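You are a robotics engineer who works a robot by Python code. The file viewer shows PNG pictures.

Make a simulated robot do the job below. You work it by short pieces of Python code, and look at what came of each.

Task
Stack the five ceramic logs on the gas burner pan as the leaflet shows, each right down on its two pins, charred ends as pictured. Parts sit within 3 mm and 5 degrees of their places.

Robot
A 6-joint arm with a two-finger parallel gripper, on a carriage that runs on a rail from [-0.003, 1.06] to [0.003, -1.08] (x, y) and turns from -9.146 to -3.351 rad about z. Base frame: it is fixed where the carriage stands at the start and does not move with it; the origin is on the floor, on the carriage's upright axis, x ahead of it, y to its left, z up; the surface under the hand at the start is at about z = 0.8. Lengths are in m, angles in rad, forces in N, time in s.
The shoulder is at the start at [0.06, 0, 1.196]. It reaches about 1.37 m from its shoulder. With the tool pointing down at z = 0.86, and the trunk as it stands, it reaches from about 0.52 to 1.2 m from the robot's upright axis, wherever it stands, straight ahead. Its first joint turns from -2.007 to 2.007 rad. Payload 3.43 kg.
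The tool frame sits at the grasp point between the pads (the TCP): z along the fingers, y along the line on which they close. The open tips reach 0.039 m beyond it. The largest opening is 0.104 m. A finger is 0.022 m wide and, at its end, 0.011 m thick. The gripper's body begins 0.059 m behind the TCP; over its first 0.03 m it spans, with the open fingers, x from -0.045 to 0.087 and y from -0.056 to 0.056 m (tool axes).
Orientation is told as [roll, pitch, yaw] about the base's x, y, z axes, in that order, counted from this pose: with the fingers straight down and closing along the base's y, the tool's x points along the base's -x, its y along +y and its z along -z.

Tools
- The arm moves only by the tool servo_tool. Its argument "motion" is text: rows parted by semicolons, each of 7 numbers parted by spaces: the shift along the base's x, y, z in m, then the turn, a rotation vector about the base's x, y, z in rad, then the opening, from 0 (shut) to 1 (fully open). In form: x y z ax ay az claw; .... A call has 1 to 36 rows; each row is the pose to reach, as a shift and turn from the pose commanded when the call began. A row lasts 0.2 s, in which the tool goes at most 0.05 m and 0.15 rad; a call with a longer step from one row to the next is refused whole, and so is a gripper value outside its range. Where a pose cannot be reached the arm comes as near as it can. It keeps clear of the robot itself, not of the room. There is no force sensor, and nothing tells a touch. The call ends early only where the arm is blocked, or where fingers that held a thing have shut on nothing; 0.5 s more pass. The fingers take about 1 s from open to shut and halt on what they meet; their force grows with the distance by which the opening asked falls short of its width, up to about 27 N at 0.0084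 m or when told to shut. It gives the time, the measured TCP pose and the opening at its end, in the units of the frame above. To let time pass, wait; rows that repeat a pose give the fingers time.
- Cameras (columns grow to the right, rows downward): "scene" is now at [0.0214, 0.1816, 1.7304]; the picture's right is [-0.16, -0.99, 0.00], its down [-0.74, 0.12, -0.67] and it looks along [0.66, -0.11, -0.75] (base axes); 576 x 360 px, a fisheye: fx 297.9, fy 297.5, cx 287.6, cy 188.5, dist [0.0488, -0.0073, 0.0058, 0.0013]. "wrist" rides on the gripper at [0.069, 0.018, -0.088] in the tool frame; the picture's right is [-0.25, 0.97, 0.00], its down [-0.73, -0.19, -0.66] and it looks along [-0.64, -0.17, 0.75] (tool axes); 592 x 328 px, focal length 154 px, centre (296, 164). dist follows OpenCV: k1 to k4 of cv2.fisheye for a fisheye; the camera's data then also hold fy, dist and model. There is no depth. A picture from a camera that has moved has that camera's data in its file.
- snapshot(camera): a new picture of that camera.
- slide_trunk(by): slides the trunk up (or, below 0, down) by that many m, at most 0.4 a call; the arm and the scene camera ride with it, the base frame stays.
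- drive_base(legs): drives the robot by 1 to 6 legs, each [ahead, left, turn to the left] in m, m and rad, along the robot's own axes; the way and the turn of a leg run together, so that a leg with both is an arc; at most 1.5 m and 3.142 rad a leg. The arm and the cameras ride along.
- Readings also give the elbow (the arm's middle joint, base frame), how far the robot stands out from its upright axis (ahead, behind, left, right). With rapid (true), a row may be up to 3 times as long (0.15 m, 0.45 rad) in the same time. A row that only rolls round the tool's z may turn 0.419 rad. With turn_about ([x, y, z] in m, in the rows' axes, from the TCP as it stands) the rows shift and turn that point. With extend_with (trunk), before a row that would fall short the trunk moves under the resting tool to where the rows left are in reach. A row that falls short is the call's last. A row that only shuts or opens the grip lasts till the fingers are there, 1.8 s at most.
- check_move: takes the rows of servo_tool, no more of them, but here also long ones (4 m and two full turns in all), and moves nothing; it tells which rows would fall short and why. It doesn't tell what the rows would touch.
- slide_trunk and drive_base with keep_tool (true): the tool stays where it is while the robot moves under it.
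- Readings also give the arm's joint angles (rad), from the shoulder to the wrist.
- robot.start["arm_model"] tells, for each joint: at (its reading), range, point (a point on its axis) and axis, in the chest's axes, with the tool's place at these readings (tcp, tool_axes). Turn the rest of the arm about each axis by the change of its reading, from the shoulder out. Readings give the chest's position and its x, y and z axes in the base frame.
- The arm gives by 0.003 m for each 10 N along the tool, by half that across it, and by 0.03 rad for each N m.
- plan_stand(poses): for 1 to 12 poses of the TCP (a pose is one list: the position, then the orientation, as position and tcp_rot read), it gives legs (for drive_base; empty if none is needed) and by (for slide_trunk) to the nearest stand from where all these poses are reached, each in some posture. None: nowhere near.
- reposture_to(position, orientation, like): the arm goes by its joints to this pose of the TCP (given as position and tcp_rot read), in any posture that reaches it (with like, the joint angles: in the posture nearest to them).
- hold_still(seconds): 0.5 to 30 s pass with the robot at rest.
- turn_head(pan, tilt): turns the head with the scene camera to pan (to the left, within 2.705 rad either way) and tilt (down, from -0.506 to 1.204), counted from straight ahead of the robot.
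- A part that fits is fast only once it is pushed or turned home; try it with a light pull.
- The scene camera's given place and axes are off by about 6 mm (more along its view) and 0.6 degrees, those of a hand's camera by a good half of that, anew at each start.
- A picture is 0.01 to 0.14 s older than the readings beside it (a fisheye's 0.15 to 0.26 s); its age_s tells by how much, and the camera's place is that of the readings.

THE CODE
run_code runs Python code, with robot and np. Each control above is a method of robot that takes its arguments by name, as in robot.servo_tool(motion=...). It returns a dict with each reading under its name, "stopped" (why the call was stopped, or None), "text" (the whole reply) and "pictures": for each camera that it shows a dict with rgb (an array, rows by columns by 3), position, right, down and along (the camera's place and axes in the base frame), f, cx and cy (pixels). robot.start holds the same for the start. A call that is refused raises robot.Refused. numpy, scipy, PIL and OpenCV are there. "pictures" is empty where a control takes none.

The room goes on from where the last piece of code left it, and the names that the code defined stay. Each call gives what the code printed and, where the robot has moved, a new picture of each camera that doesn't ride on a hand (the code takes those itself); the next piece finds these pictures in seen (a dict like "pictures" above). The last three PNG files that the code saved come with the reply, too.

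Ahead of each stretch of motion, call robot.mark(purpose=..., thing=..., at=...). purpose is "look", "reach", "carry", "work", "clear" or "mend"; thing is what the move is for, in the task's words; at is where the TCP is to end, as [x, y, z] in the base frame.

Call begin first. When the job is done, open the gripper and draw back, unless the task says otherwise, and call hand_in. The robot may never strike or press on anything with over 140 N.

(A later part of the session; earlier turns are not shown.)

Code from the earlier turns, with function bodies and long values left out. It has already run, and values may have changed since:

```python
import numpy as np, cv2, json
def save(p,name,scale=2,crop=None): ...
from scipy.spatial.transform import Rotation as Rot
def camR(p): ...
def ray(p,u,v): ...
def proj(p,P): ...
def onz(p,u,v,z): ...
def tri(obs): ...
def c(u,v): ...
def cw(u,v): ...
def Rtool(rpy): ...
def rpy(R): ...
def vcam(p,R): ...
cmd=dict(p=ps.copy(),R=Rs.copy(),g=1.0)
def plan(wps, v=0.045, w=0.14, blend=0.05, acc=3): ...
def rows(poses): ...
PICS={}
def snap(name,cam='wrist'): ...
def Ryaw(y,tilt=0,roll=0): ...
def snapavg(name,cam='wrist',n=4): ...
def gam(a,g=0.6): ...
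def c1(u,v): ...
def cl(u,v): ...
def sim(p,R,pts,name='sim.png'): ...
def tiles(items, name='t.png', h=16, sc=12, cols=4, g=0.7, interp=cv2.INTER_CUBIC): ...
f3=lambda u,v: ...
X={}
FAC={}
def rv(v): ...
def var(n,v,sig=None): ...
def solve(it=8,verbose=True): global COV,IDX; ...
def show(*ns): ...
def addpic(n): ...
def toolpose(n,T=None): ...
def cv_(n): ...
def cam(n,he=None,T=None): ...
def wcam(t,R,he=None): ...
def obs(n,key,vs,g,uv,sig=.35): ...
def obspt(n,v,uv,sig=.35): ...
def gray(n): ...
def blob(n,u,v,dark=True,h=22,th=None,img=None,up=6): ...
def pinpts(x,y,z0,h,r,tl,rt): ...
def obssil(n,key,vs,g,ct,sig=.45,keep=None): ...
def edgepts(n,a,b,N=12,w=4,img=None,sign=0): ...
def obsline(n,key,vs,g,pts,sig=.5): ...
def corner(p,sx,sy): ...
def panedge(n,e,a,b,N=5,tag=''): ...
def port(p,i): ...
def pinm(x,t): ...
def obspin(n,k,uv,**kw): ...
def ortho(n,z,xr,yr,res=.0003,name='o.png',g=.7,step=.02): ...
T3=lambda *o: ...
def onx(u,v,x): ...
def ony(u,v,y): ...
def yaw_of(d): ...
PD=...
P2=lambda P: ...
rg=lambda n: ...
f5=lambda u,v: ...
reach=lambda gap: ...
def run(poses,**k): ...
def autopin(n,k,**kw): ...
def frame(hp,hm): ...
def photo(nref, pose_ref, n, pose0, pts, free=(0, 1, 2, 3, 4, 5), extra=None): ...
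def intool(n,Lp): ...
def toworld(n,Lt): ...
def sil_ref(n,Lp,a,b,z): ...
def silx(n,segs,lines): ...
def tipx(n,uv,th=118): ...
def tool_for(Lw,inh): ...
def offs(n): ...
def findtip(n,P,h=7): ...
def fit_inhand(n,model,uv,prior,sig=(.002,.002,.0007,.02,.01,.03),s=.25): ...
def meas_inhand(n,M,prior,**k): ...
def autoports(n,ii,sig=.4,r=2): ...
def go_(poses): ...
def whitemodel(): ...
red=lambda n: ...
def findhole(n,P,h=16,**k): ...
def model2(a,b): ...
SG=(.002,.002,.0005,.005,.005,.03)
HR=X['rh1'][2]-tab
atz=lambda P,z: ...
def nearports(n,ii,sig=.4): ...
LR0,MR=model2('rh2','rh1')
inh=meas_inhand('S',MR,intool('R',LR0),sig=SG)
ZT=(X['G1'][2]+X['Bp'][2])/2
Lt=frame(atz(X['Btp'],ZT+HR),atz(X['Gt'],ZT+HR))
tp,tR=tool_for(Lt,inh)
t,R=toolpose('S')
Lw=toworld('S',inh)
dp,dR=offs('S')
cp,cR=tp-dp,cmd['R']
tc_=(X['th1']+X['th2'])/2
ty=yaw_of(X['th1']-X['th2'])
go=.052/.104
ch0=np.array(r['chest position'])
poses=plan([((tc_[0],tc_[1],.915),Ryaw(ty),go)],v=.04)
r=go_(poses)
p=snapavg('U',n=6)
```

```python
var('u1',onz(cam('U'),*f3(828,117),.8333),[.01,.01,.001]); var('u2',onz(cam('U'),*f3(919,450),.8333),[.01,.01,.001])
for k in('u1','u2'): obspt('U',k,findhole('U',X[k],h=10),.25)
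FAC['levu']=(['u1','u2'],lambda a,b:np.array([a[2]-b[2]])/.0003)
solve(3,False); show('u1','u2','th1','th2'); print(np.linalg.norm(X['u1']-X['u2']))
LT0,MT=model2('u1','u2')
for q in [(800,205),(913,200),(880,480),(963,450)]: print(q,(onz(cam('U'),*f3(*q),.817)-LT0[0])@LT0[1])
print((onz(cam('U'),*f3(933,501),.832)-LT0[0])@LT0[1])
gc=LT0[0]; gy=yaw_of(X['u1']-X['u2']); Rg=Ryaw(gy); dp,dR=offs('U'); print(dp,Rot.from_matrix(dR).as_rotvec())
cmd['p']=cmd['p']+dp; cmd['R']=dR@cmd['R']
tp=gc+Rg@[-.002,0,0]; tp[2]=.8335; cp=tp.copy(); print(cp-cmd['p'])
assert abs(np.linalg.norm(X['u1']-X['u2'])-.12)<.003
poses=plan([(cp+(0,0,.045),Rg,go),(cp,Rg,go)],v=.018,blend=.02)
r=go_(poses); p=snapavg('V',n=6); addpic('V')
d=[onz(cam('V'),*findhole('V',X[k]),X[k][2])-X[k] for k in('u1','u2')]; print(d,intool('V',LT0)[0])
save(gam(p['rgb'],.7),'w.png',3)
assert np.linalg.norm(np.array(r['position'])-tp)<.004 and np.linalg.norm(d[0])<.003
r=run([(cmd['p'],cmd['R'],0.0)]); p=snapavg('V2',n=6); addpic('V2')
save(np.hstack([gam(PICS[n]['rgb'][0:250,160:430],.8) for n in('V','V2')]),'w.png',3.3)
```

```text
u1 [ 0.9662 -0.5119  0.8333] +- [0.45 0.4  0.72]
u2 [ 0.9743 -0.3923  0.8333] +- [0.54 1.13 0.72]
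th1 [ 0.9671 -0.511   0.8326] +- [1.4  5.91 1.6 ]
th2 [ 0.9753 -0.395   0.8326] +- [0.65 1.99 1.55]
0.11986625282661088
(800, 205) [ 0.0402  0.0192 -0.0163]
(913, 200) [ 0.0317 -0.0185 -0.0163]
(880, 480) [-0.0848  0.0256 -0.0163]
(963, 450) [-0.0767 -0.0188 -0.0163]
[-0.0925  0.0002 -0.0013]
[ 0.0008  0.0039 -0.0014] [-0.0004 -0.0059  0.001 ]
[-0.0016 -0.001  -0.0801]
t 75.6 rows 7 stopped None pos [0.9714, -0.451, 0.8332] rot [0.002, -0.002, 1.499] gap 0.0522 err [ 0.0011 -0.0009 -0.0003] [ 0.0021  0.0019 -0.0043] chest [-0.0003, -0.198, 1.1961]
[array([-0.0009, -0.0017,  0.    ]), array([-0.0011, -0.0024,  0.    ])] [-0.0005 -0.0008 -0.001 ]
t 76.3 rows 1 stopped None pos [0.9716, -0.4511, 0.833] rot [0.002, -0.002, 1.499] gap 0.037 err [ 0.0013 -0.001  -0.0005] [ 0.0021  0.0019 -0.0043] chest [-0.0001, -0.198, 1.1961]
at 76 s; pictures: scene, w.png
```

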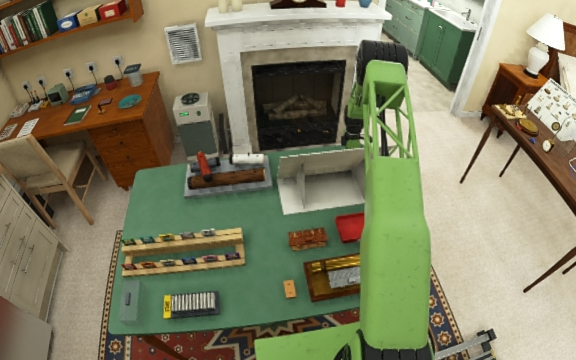

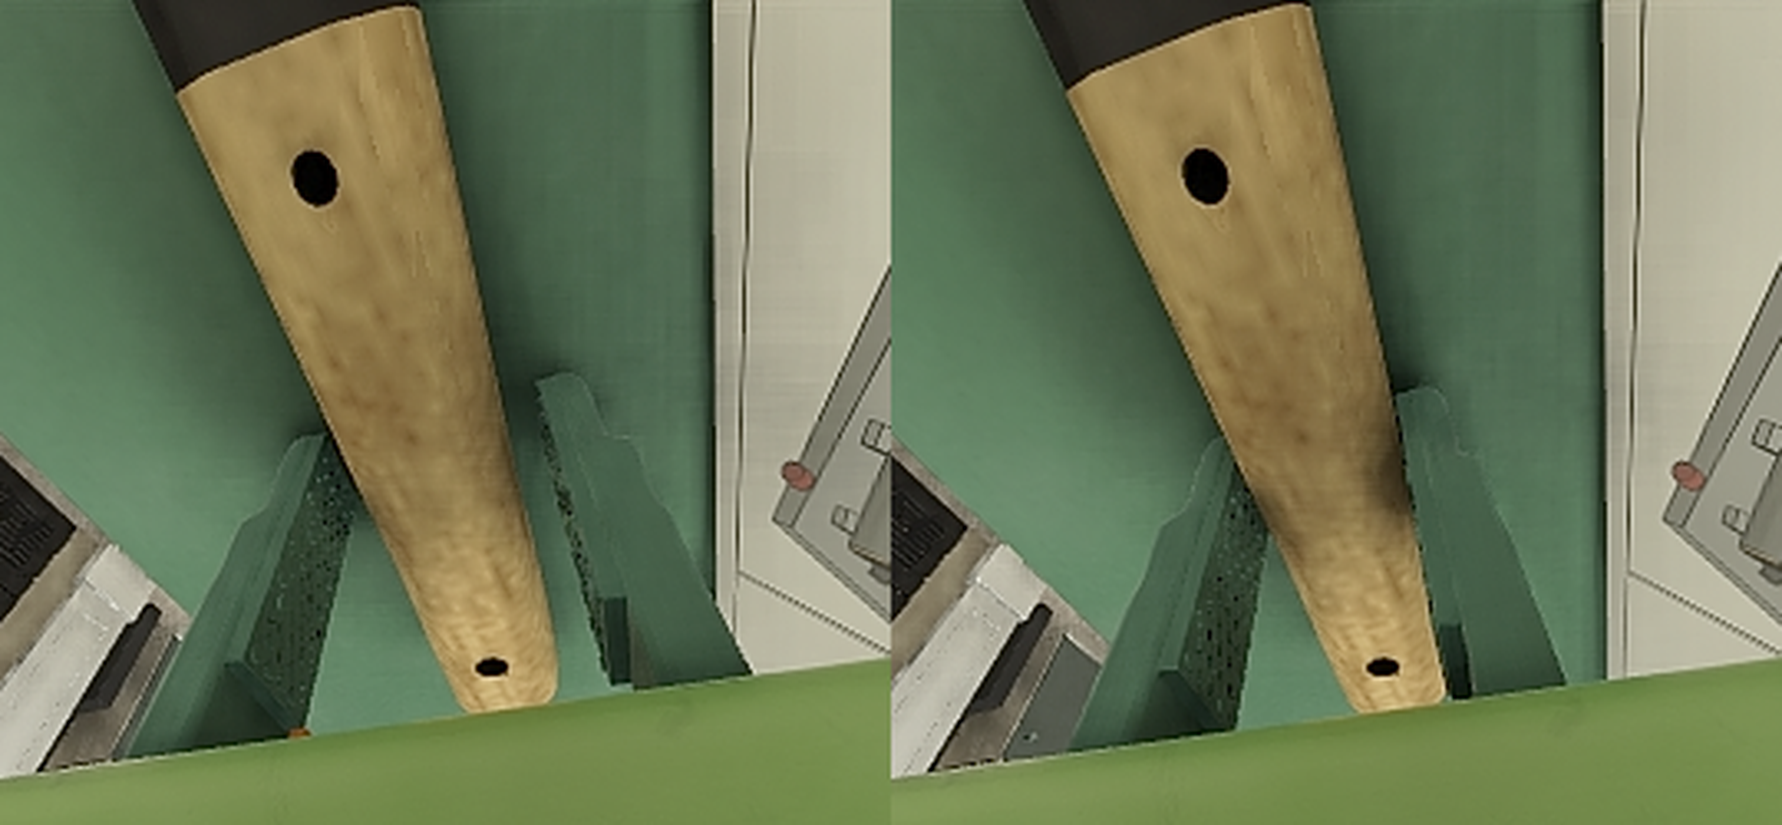

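```python
for k in('u1','u2'): obspt('V',k,findhole('V',X[k]),.3)
autoports('T',[*range(0,13),19,20],r=1.8); obspt('T','Bp',findhole('T',X['Bp']),.3); obspt('T','Btm',blob('T',*f3(224,216),dark=False,h=6,th=170)[0],.4); obspt('T','Wt',f3(302,556),.7)
for k in('W1','W2'): obspt('T',k,findhole('T',X[k],h=9),.3)
solve(); show('u1','u2','Btm','Wt')
LT0,MT=model2('u1','u2'); print(MT,np.linalg.norm(X['Btm']-X['Wt']))
inh=meas_inhand('V2',MT,intool('V',LT0),sig=SG); ZT=(X['W1'][2]+X['Bm'][2])/2
Lt=frame(atz(X['Btm'],ZT+HR),atz(X['Wt'],ZT+HR)); tp,tR=tool_for(Lt,inh); print(tp,rpy(tR))
robot.mark(purpose='carry',thing='tan ceramic log',at=list(tp))
cp=tp.copy()
poses=plan([(cmd['p']+(0.003,.01,.11),Ryaw(1.42),0),((.975,-.16,.965),Ryaw(.15),0),(cp+(0,-0.005,.058),Ryaw(-.55),0),(cp+(0,0,.029),tR,0)],v=.034,blend=.05)
for p,R,g in poses: print(p,rpy(R)[2].round(2))
r=go_(poses); p=snapavg('W',n=6); addpic('W'); save(gam(p['rgb'],.7),'w.png',3)
```

```text
ports T 15 [[-0.2, 0.2], [-0.1, 0.2], [0.0, 0.2], [0.2, 0.2], [0.2, 0.2], [0.2, 0.2], [0.3, 0.2], [0.2, 0.2], [0.2, 0.2], [0.2, 0.2], [0.2, 0.2], [0.2, 0.2], [0.2, 0.2], [0.3, 0.2], [0.4, 0.2]]
cost 480.0 dof 1133
  BAD pt_s1_pW2 [0.  3.2]
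  BAD pt_s1_pG1 [0.4 3.3]
u1 [ 0.9661 -0.5126  0.8332] +- [0.34 0.28 0.67]
u2 [ 0.9742 -0.3926  0.8332] +- [0.4  0.99 0.66]
Btm [0.8916 0.0643 0.8948] +- [0.19 0.3  0.9 ]
Wt [ 0.9897 -0.0039  0.8948] +- [0.3  0.35 0.93]
[[ 0.0601  0.      0.    ]
 [-0.0601 -0.     -0.    ]] 0.11948253858037515
[[254.84, 52.88], [308.66, 201.73]]
inhand V2 d [ 0.0003  0.0001 -0.0001 -0.     -0.0006 -0.0004] t [ 0.0013 -0.     -0.0006] res [ 0.   0.  -0.  -0.1]
[0.9417 0.0295 0.9066] [ 0.0017 -0.0003 -0.6124]
[ 0.9707 -0.4491  0.8446] 1.49
[ 0.9713 -0.4471  0.8668] 1.48
[ 0.9722 -0.4439  0.8999] 1.45
[ 0.9729 -0.4345  0.9261] 1.43
[ 0.9734 -0.416   0.9418] 1.32
[ 0.9737 -0.3885  0.9475] 1.19
[ 0.9738 -0.3581  0.9498] 1.05
[ 0.974  -0.3277  0.9521] 0.91
[ 0.9742 -0.2973  0.9545] 0.77
[ 0.9744 -0.2669  0.9568] 0.63
[ 0.9745 -0.2365  0.9591] 0.5
[ 0.9747 -0.2061  0.9615] 0.36
[ 0.9739 -0.1753  0.9634] 0.22
[ 0.9711 -0.1437  0.9646] 0.09
[ 0.9662 -0.1112  0.9649] -0.04
[ 0.9603 -0.0782  0.9648] -0.16
[ 0.9543 -0.0453  0.9648] -0.29
[ 0.9484 -0.0124  0.9647] -0.41
[0.9428 0.019  0.9627] -0.53
[0.9417 0.0276 0.9466] -0.59
[0.9417 0.0295 0.9356] -0.61
t 81.0 rows 21 stopped None pos [0.9424, 0.0279, 0.9346] rot [0.007, 0.0, -0.616] gap 0.037 err [ 0.0007 -0.0016 -0.001 ] [ 0.0045 -0.0028 -0.0036] chest [-0.0003, -0.1978, 1.1961]
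at 81 s; pictures: scene, w.png
```

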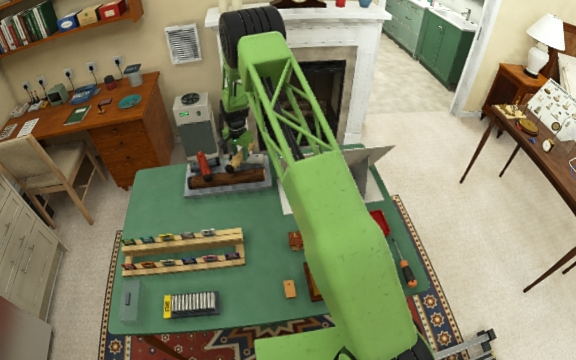

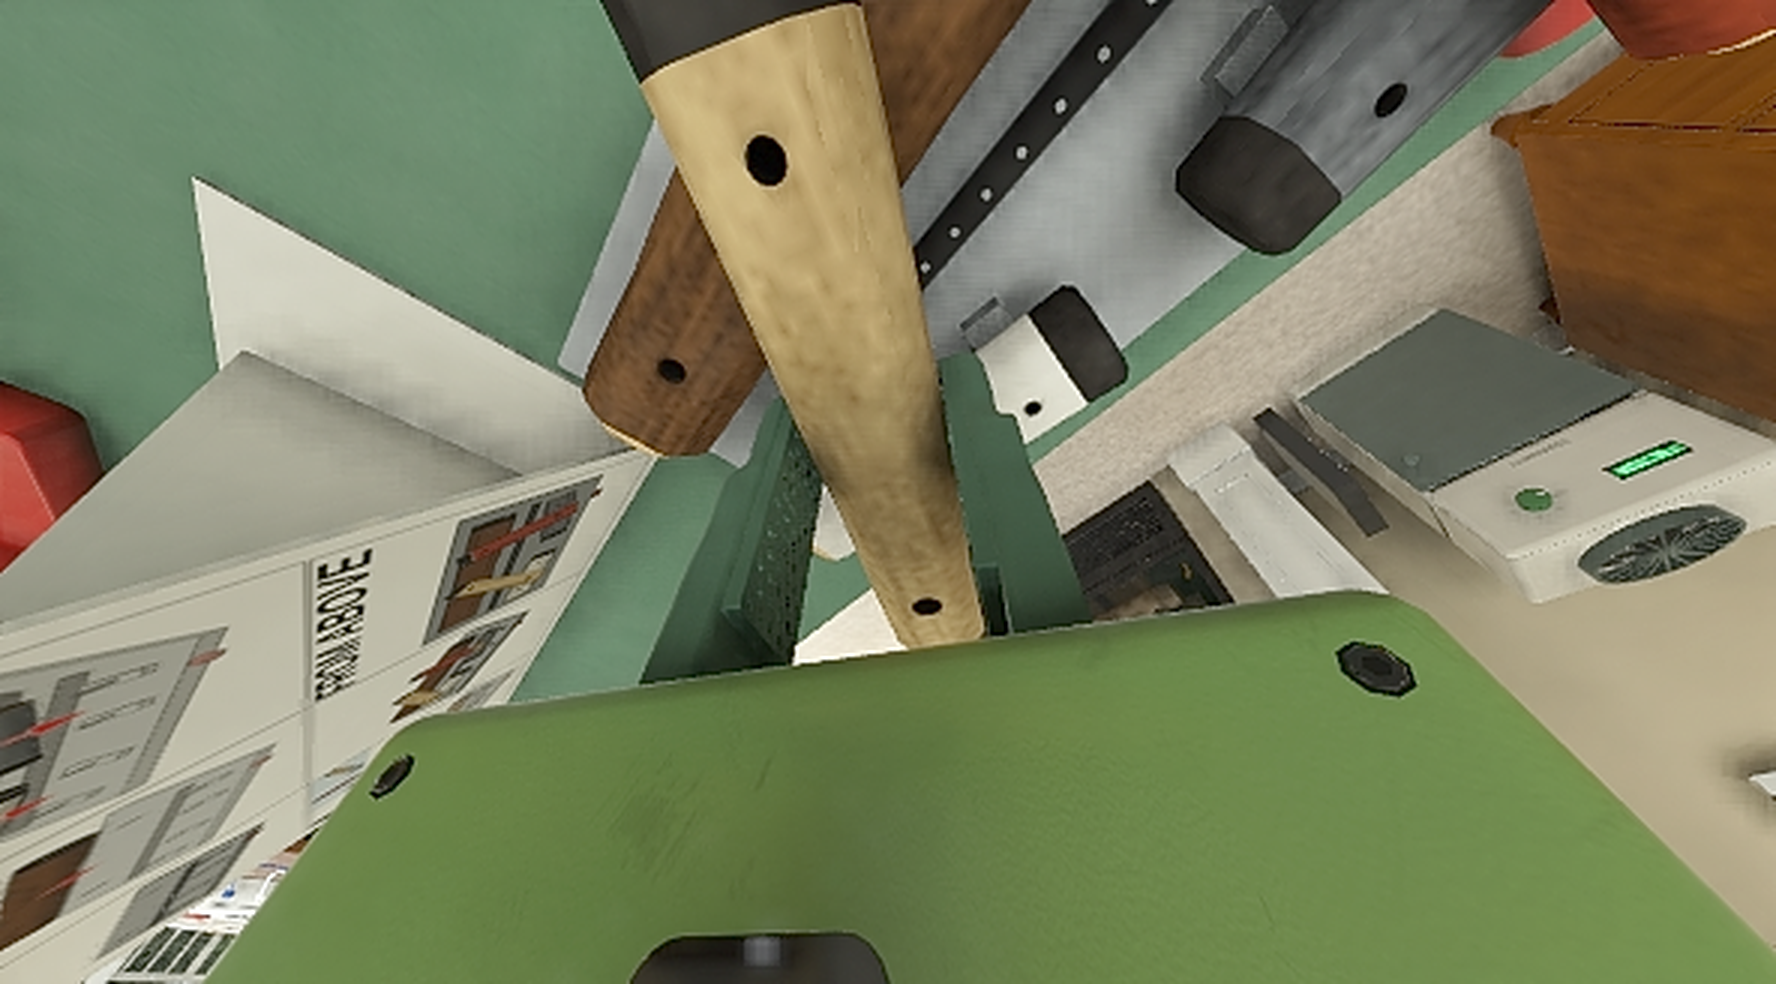

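```python
def loosen(n):
    FAC.pop('prior_read'+n,None); FAC['prior_T'+n]=(['T'+n],lambda x:x/([.002]*3+[.0015,.0015,.003]))
loosen('W')
for k,q in dict(Bm=(672,371),W2=(1033,408),G1=(1391,100)).items():
    q=blob('W',*f3(*q),h=7 if k=='W2' else 12,img=red('W'))[0]; print(k,onz(cam('W'),*q,X[k][2])-X[k]); obspt('W',k,q,.3)
obspt('W','stand',f3(192,176),.7); solve(3,False)
nearports('W',range(8,13)); panedge('W','near',f3(648,135),f3(563,350),5); panedge('W','far',f3(1135,338),f3(1235,257),3)
solve(); show('TW','Btm','Wt','stand')
LT0,MT=model2('u1','u2'); inh=meas_inhand('W',MT,intool('V',LT0),sig=SG); ZT=(X['W1'][2]+X['Bm'][2])/2
Lt=frame(atz(X['Btm'],ZT+HR),atz(X['Wt'],ZT+HR)); tp,tR=tool_for(Lt,inh); print(tp,rpy(tR))
t,R=toolpose('W'); print(t,rpy(R)); Lw=toworld('W',inh)
for i,k in ((0,'Btm'),(1,'Wt')): print(Lw[0]+Lw[1]@(MT[i]-(0,0,HR))-X[k][:3])
```

```text
Bm [-0.0004 -0.0001  0.    ]
W2 [-0.0003 -0.0003  0.    ]
G1 [-0.0002  0.0004  0.    ]
ports W 5 [[0.1, 0.0], [-0.0, 0.2], [-0.0, 0.2], [-0.1, 0.3], [-0.0, 0.2]]
cost 481.8 dof 1159
  BAD pt_s1_pW2 [0.  3.1]
  BAD pt_s1_pG1 [0.4 3.3]
TW [ 0.0004 -0.     -0.0003 -0.0002  0.0004  0.0001] +- [0.23 0.23 0.28 1.42 1.35 1.44]
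Btm [0.8916 0.0643 0.8948] +- [0.19 0.3  0.89]
Wt [ 0.9897 -0.0039  0.8948] +- [0.3  0.35 0.93]
stand [ 0.7084 -0.1124  0.8027] +- [1.1  1.28 1.54]
[[254.89, 53.06], [308.54, 201.71]]
inhand W d [ 0.0002  0.     -0.     -0.     -0.0002  0.0006] t [ 0.0012 -0.0001 -0.0006] res [ 0.  0. -0. -0.]
[0.9417 0.0296 0.9067] [ 0.0017 -0.0007 -0.6116]
[0.9421 0.0289 0.9339] [ 0.0065  0.0015 -0.615 ]
[ 0.0002 -0.0002  0.0075]
[ 0.0006 -0.0009  0.0072]
at 81 s; pictures: none, as the robot has not moved
```

```python
dp,dR=offs('W'); cp,cR=tp-dp,cmd['R']; print(dp,cp-cmd['p'])
poses=plan([(cp+(0,0,.023),cR,0),(cp+(0,0,-.0007),cR,0)],v=.005,blend=.002,acc=2)
r=go_(poses)
p=snapavg('Y',n=6); save(gam(p['rgb'],.7),'w.png',3); addpic('Y'); meas_inhand('Y',MT,inh,sig=(.002,.002,.002,.005,.02,.03))
```

```text
[ 0.0003 -0.0006 -0.0017] [-0.0004  0.0007 -0.0272]
t 82.7 rows 7 stopped None pos [0.9411, 0.0303, 0.9059] rot [0.008, 0.001, -0.613] gap 0.037 err [-0.0003  0.0001 -0.0018] [ 0.0059 -0.0026 -0.0006] chest [-0.0, -0.198, 1.1961]
[[254.86, 53.11], [308.53, 201.7]]
inhand Y d [-0.     -0.      0.      0.      0.     -0.0001] t [ 0.0012 -0.0001 -0.0006] res [ 0. -0.  0.  0.]
at 83 s; pictures: scene, w.png
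```

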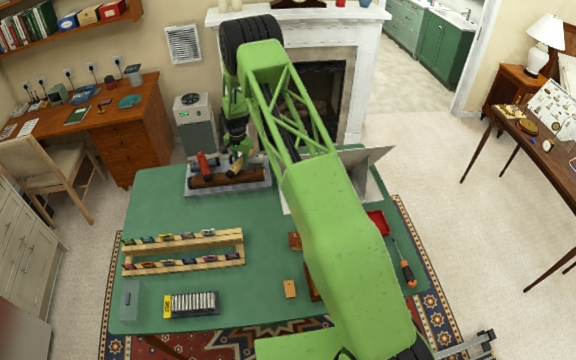

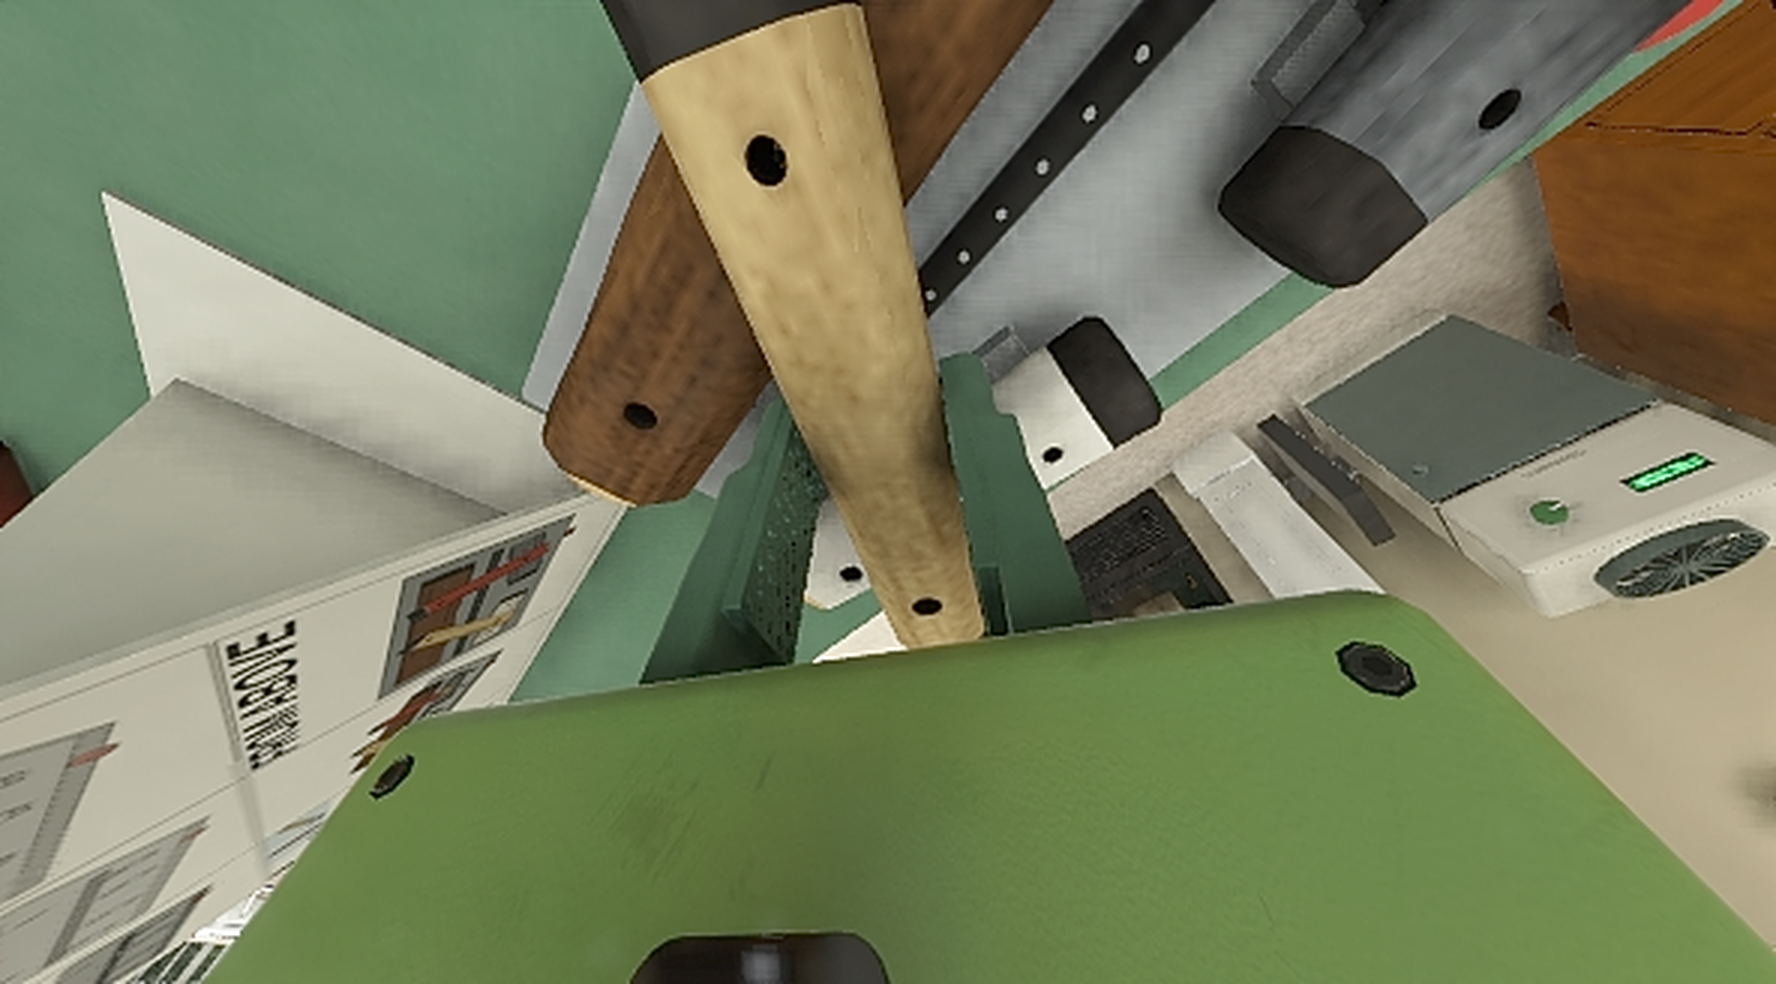

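```python
robot.mark(purpose='clear',thing='tan ceramic log',at=[.9,.05,1.05])
r=run([(cmd['p'],cmd['R'],go)]); p=snapavg('Y2',n=6); addpic('Y2'); inhT=meas_inhand('Y2',MT,inh,sig=(.002,.002,.002,.01,.01,.03))
poses=plan([(cmd['p']+(0,0,.07),cmd['R'],.65),((.9,.05,1.05),Ryaw(-.05),1)],v=.03,blend=.03)
r=go_(poses); p=snapavg('Z',n=6); addpic('Z'); save(gam(p['rgb'],.7),'w.png',3)
S4=snapavg('s4','scene'); save(gam(S4['rgb'],.8),'s.png',5,(100,130,440,340))
```

```text
t 83.3 rows 1 stopped None pos [0.9411, 0.0302, 0.9061] rot [0.008, 0.001, -0.613] gap 0.052 err [-0.0003 -0.     -0.0016] [ 0.0059 -0.0026 -0.0006] chest [-0.0001, -0.198, 1.1961]
[[255.08, 52.89], [308.5, 201.39]]
inhand Y2 d [0.     0.     0.0003 0.     0.0004 0.0005] t [ 0.0012 -0.0001 -0.0003] res [-0. -0.  0.  0.]
t 85.6 rows 9 stopped None pos [0.8999, 0.0506, 1.049] rot [0.003, -0.001, -0.054] gap 0.1037 err [-0.0001  0.0006 -0.001 ] [ 0.0029 -0.0012 -0.004 ] chest [-0.0003, -0.1979, 1.1961]
at 86 s; pictures: scene, w.png, s.png
```

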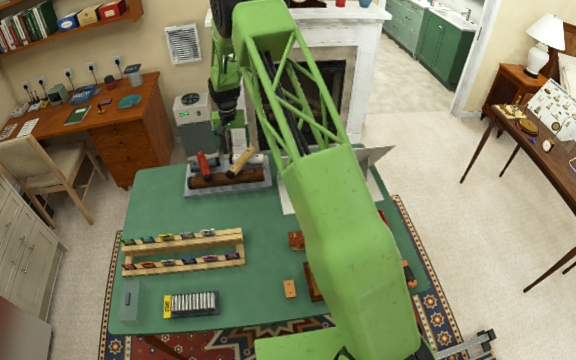

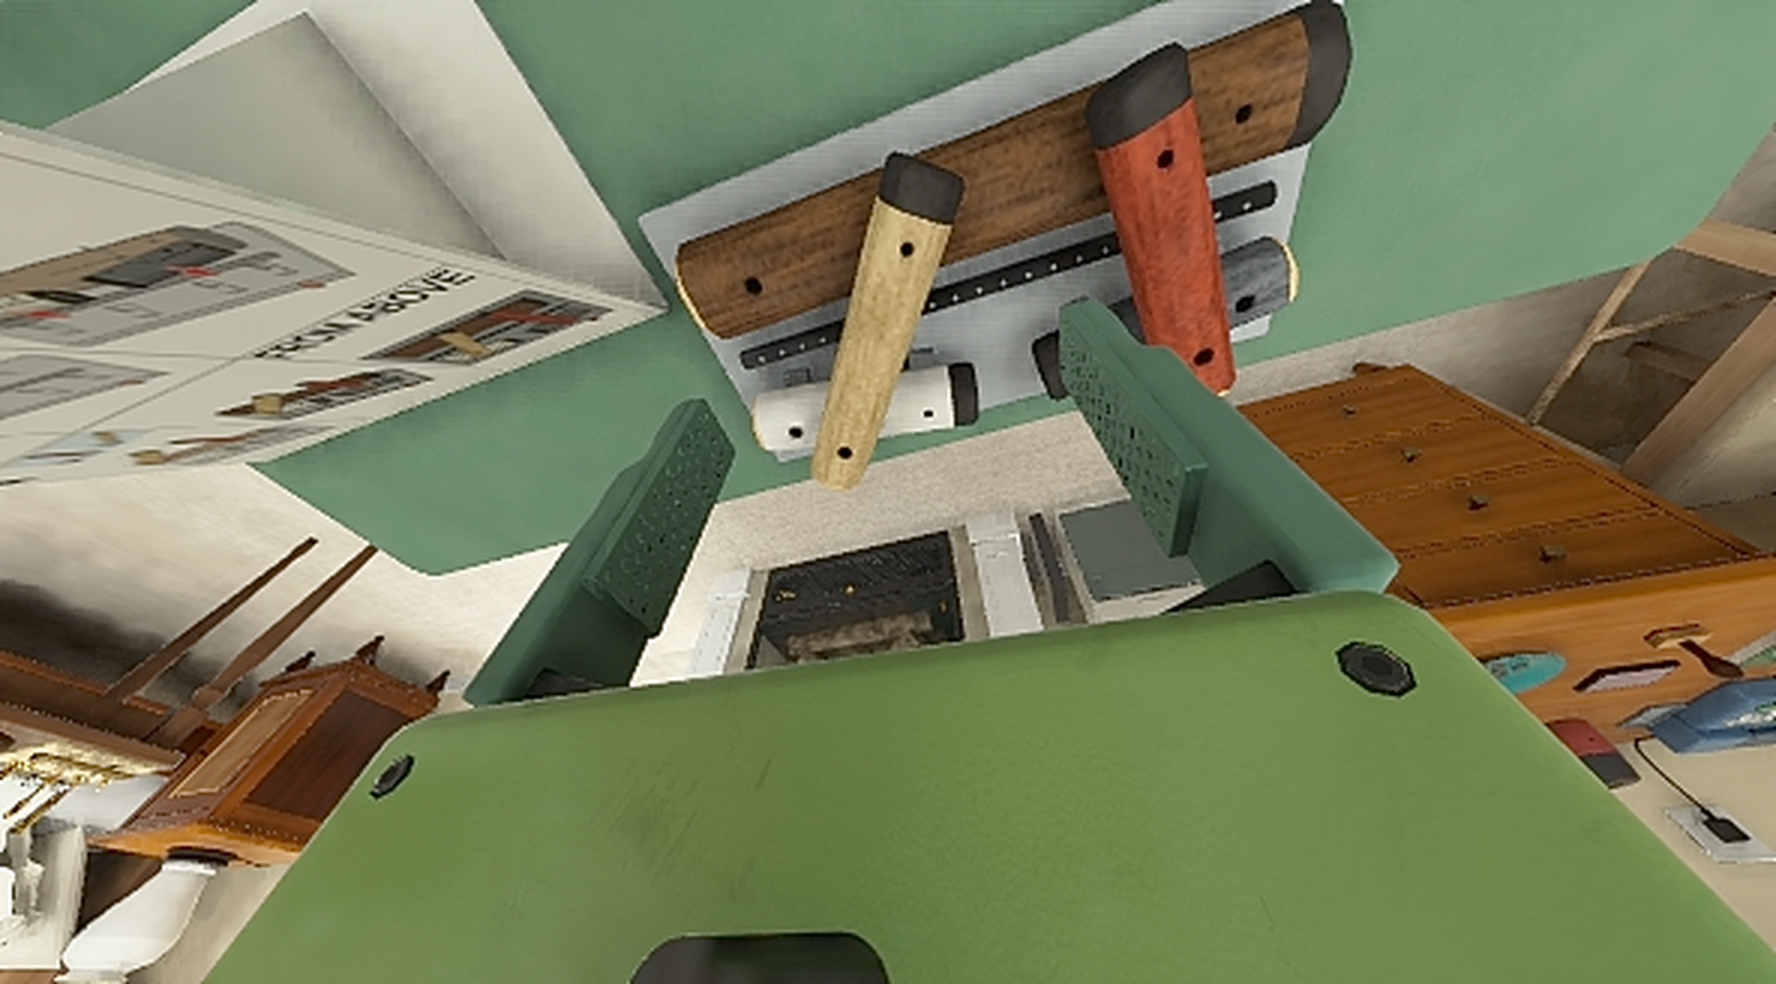

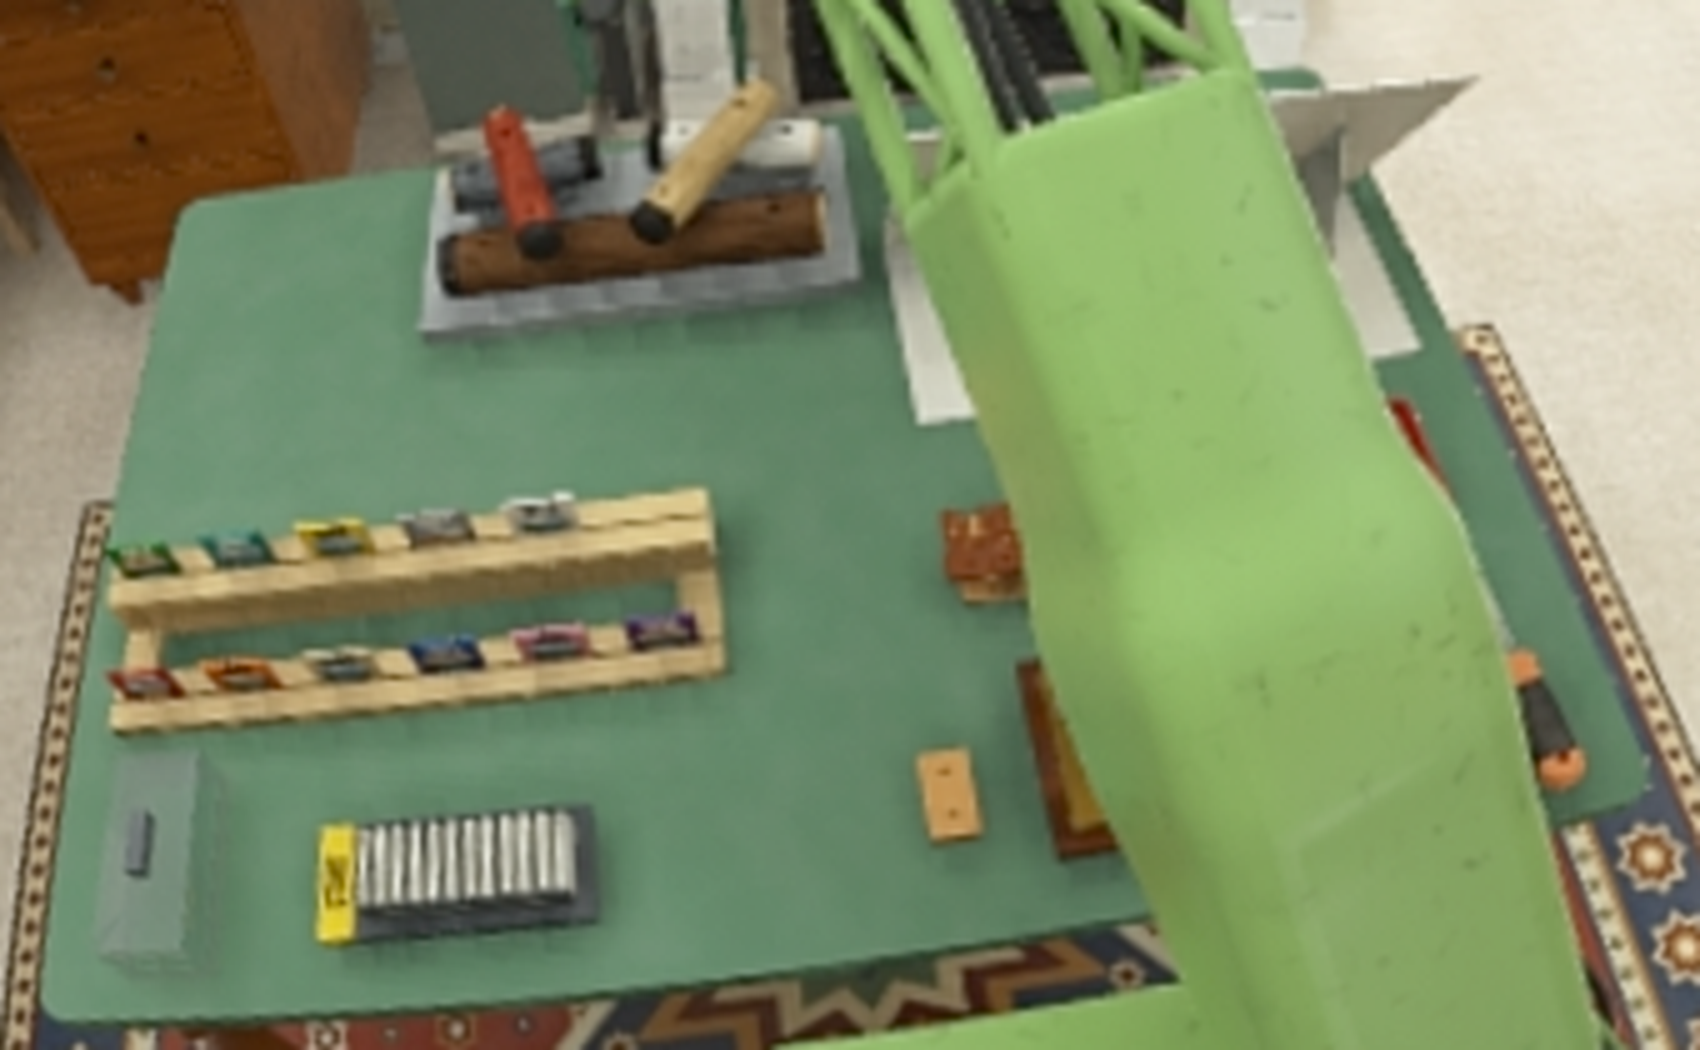

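```python
loosen('Z'); loosen('Y2')
for k in('Bm','Bp','W1','W2'): obspt('Z',k,findhole('Z',X[k],h=6),.3)
for k in('Bm','W2','G1'): obspt('Y2',k,findhole('Y2',X[k],h=7 if k=='W2' else 14),.3)
solve(3,False); autoports('Z',[0,1,2,3,8,9,10,11,12,13,14,19,20],r=1.5); nearports('Y2',range(8,13)); autoports('T2',[*range(0,12),20],r=1.8); obspt('T2','Bp',findhole('T2',X['Bp']),.3)
for k,pin,n in [('R1','Btp','T2'),('R2_','Gt','T2'),('T1_','Btm','Y2'),('T2_','Wt','Y2')]:
    var('f'+k,atz(X[pin],.907),[.02]*3)
    obspt('Z','f'+k,findhole('Z',X['f'+k],h=7),.3); obspt(n,'f'+k,findhole(n,X['f'+k]),.3)
solve()
for k,pin in [('Bm','pBm'),('Bp','pBp'),('G1','pG1'),('W1','pW1'),('W2','pW2'),('fR1','Btp'),('fR2_','Gt'),('fT1_','Btm'),('fT2_','Wt')]: print(k,'off pin mm',((X[k][:2]-X[pin][:2])*1000).round(1),'top z',X[k][2].round(4))
print('G2',((onz(cam('Z'),*blob('Z',*f3(1245,303),h=7)[0],X['G1'][2])[:2]-X['pG2'][:2])*1000).round(1))
print('expected tops',X['pan'][2]+X['bh_p'][2]-.8,X['pG1'][2]+X['gh1'][2]-.8,X['G1'][2]+X['rh1'][2]-.8)
ortho('Z',.88,(.82,1.06),(-.11,.31),res=.0003)
```

```text
ports Z 13 [[-0.1, -0.0], [0.0, -0.2], [0.0, -0.0], [0.0, 0.1], [0.2, -0.1], [-0.1, 0.0], [0.0, -0.2], [-0.1, 0.0], [0.0, 0.0], [0.1, 0.0], [-0.1, 0.0], [0.1, 0.0], [0.1, 0.0]]
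ports Y2 5 [[0.1, -0.2], [0.2, -0.2], [0.1, -0.1], [0.0, -0.2], [0.0, -0.1]]
ports T2 13 [[-0.3, 0.5], [-0.2, 0.5], [-0.2, 0.6], [-0.3, 0.5], [-0.3, 0.4], [-0.2, 0.4], [-0.4, 0.2], [-0.2, 0.5], [0.0, 0.4], [0.0, 0.5], [0.2, 0.5], [0.1, 0.4], [0.4, 0.4]]
cost 507.1 dof 1259
  BAD pt_s1_pW2 [0.  3.2]
  BAD pt_s1_pG1 [0.4 3.3]
  BAD pt_Y2_W2 [ 0.4 -4.4]
Bm off pin mm [-0.4  0.6] top z 0.8749
Bp off pin mm [ 0.7 -0.1] top z 0.8753
G1 off pin mm [-0.2 -0.5] top z 0.875
W1 off pin mm [ 0.6 -0.5] top z 0.8749
W2 off pin mm [ 0.2 -0.4] top z 0.8753
fR1 off pin mm [-0.9 -0.2] top z 0.9076
fR2_ off pin mm [-0.1 -0.1] top z 0.9074
fT1_ off pin mm [-0.3  0.7] top z 0.9077
fT2_ off pin mm [-0.3  0.1] top z 0.9063
G2 [0.2 0.7]
expected tops 0.8746995779342563 0.8765206349201227 0.9085997450661678
at 86 s; pictures: o.png
```

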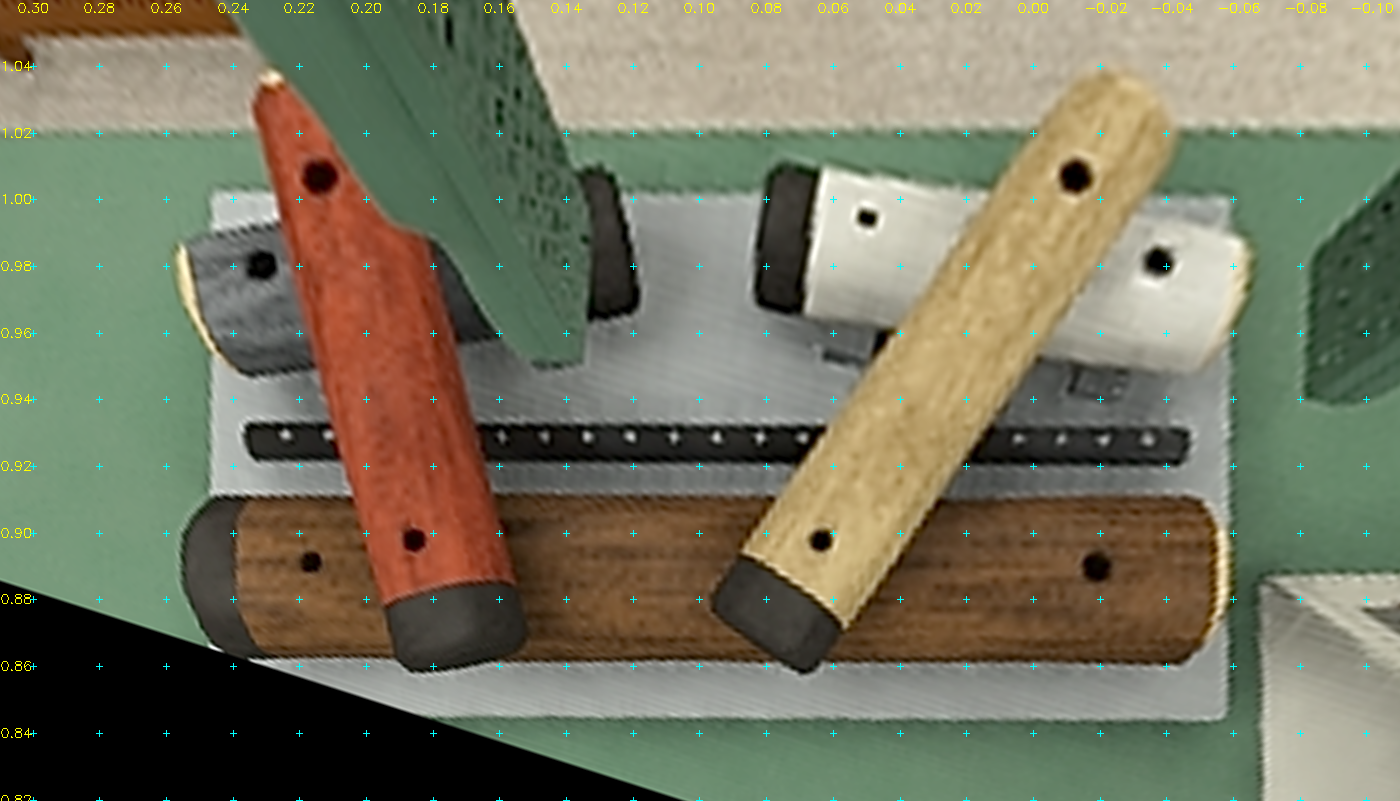

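Request:
hand_in()

```text
Handed in.
```

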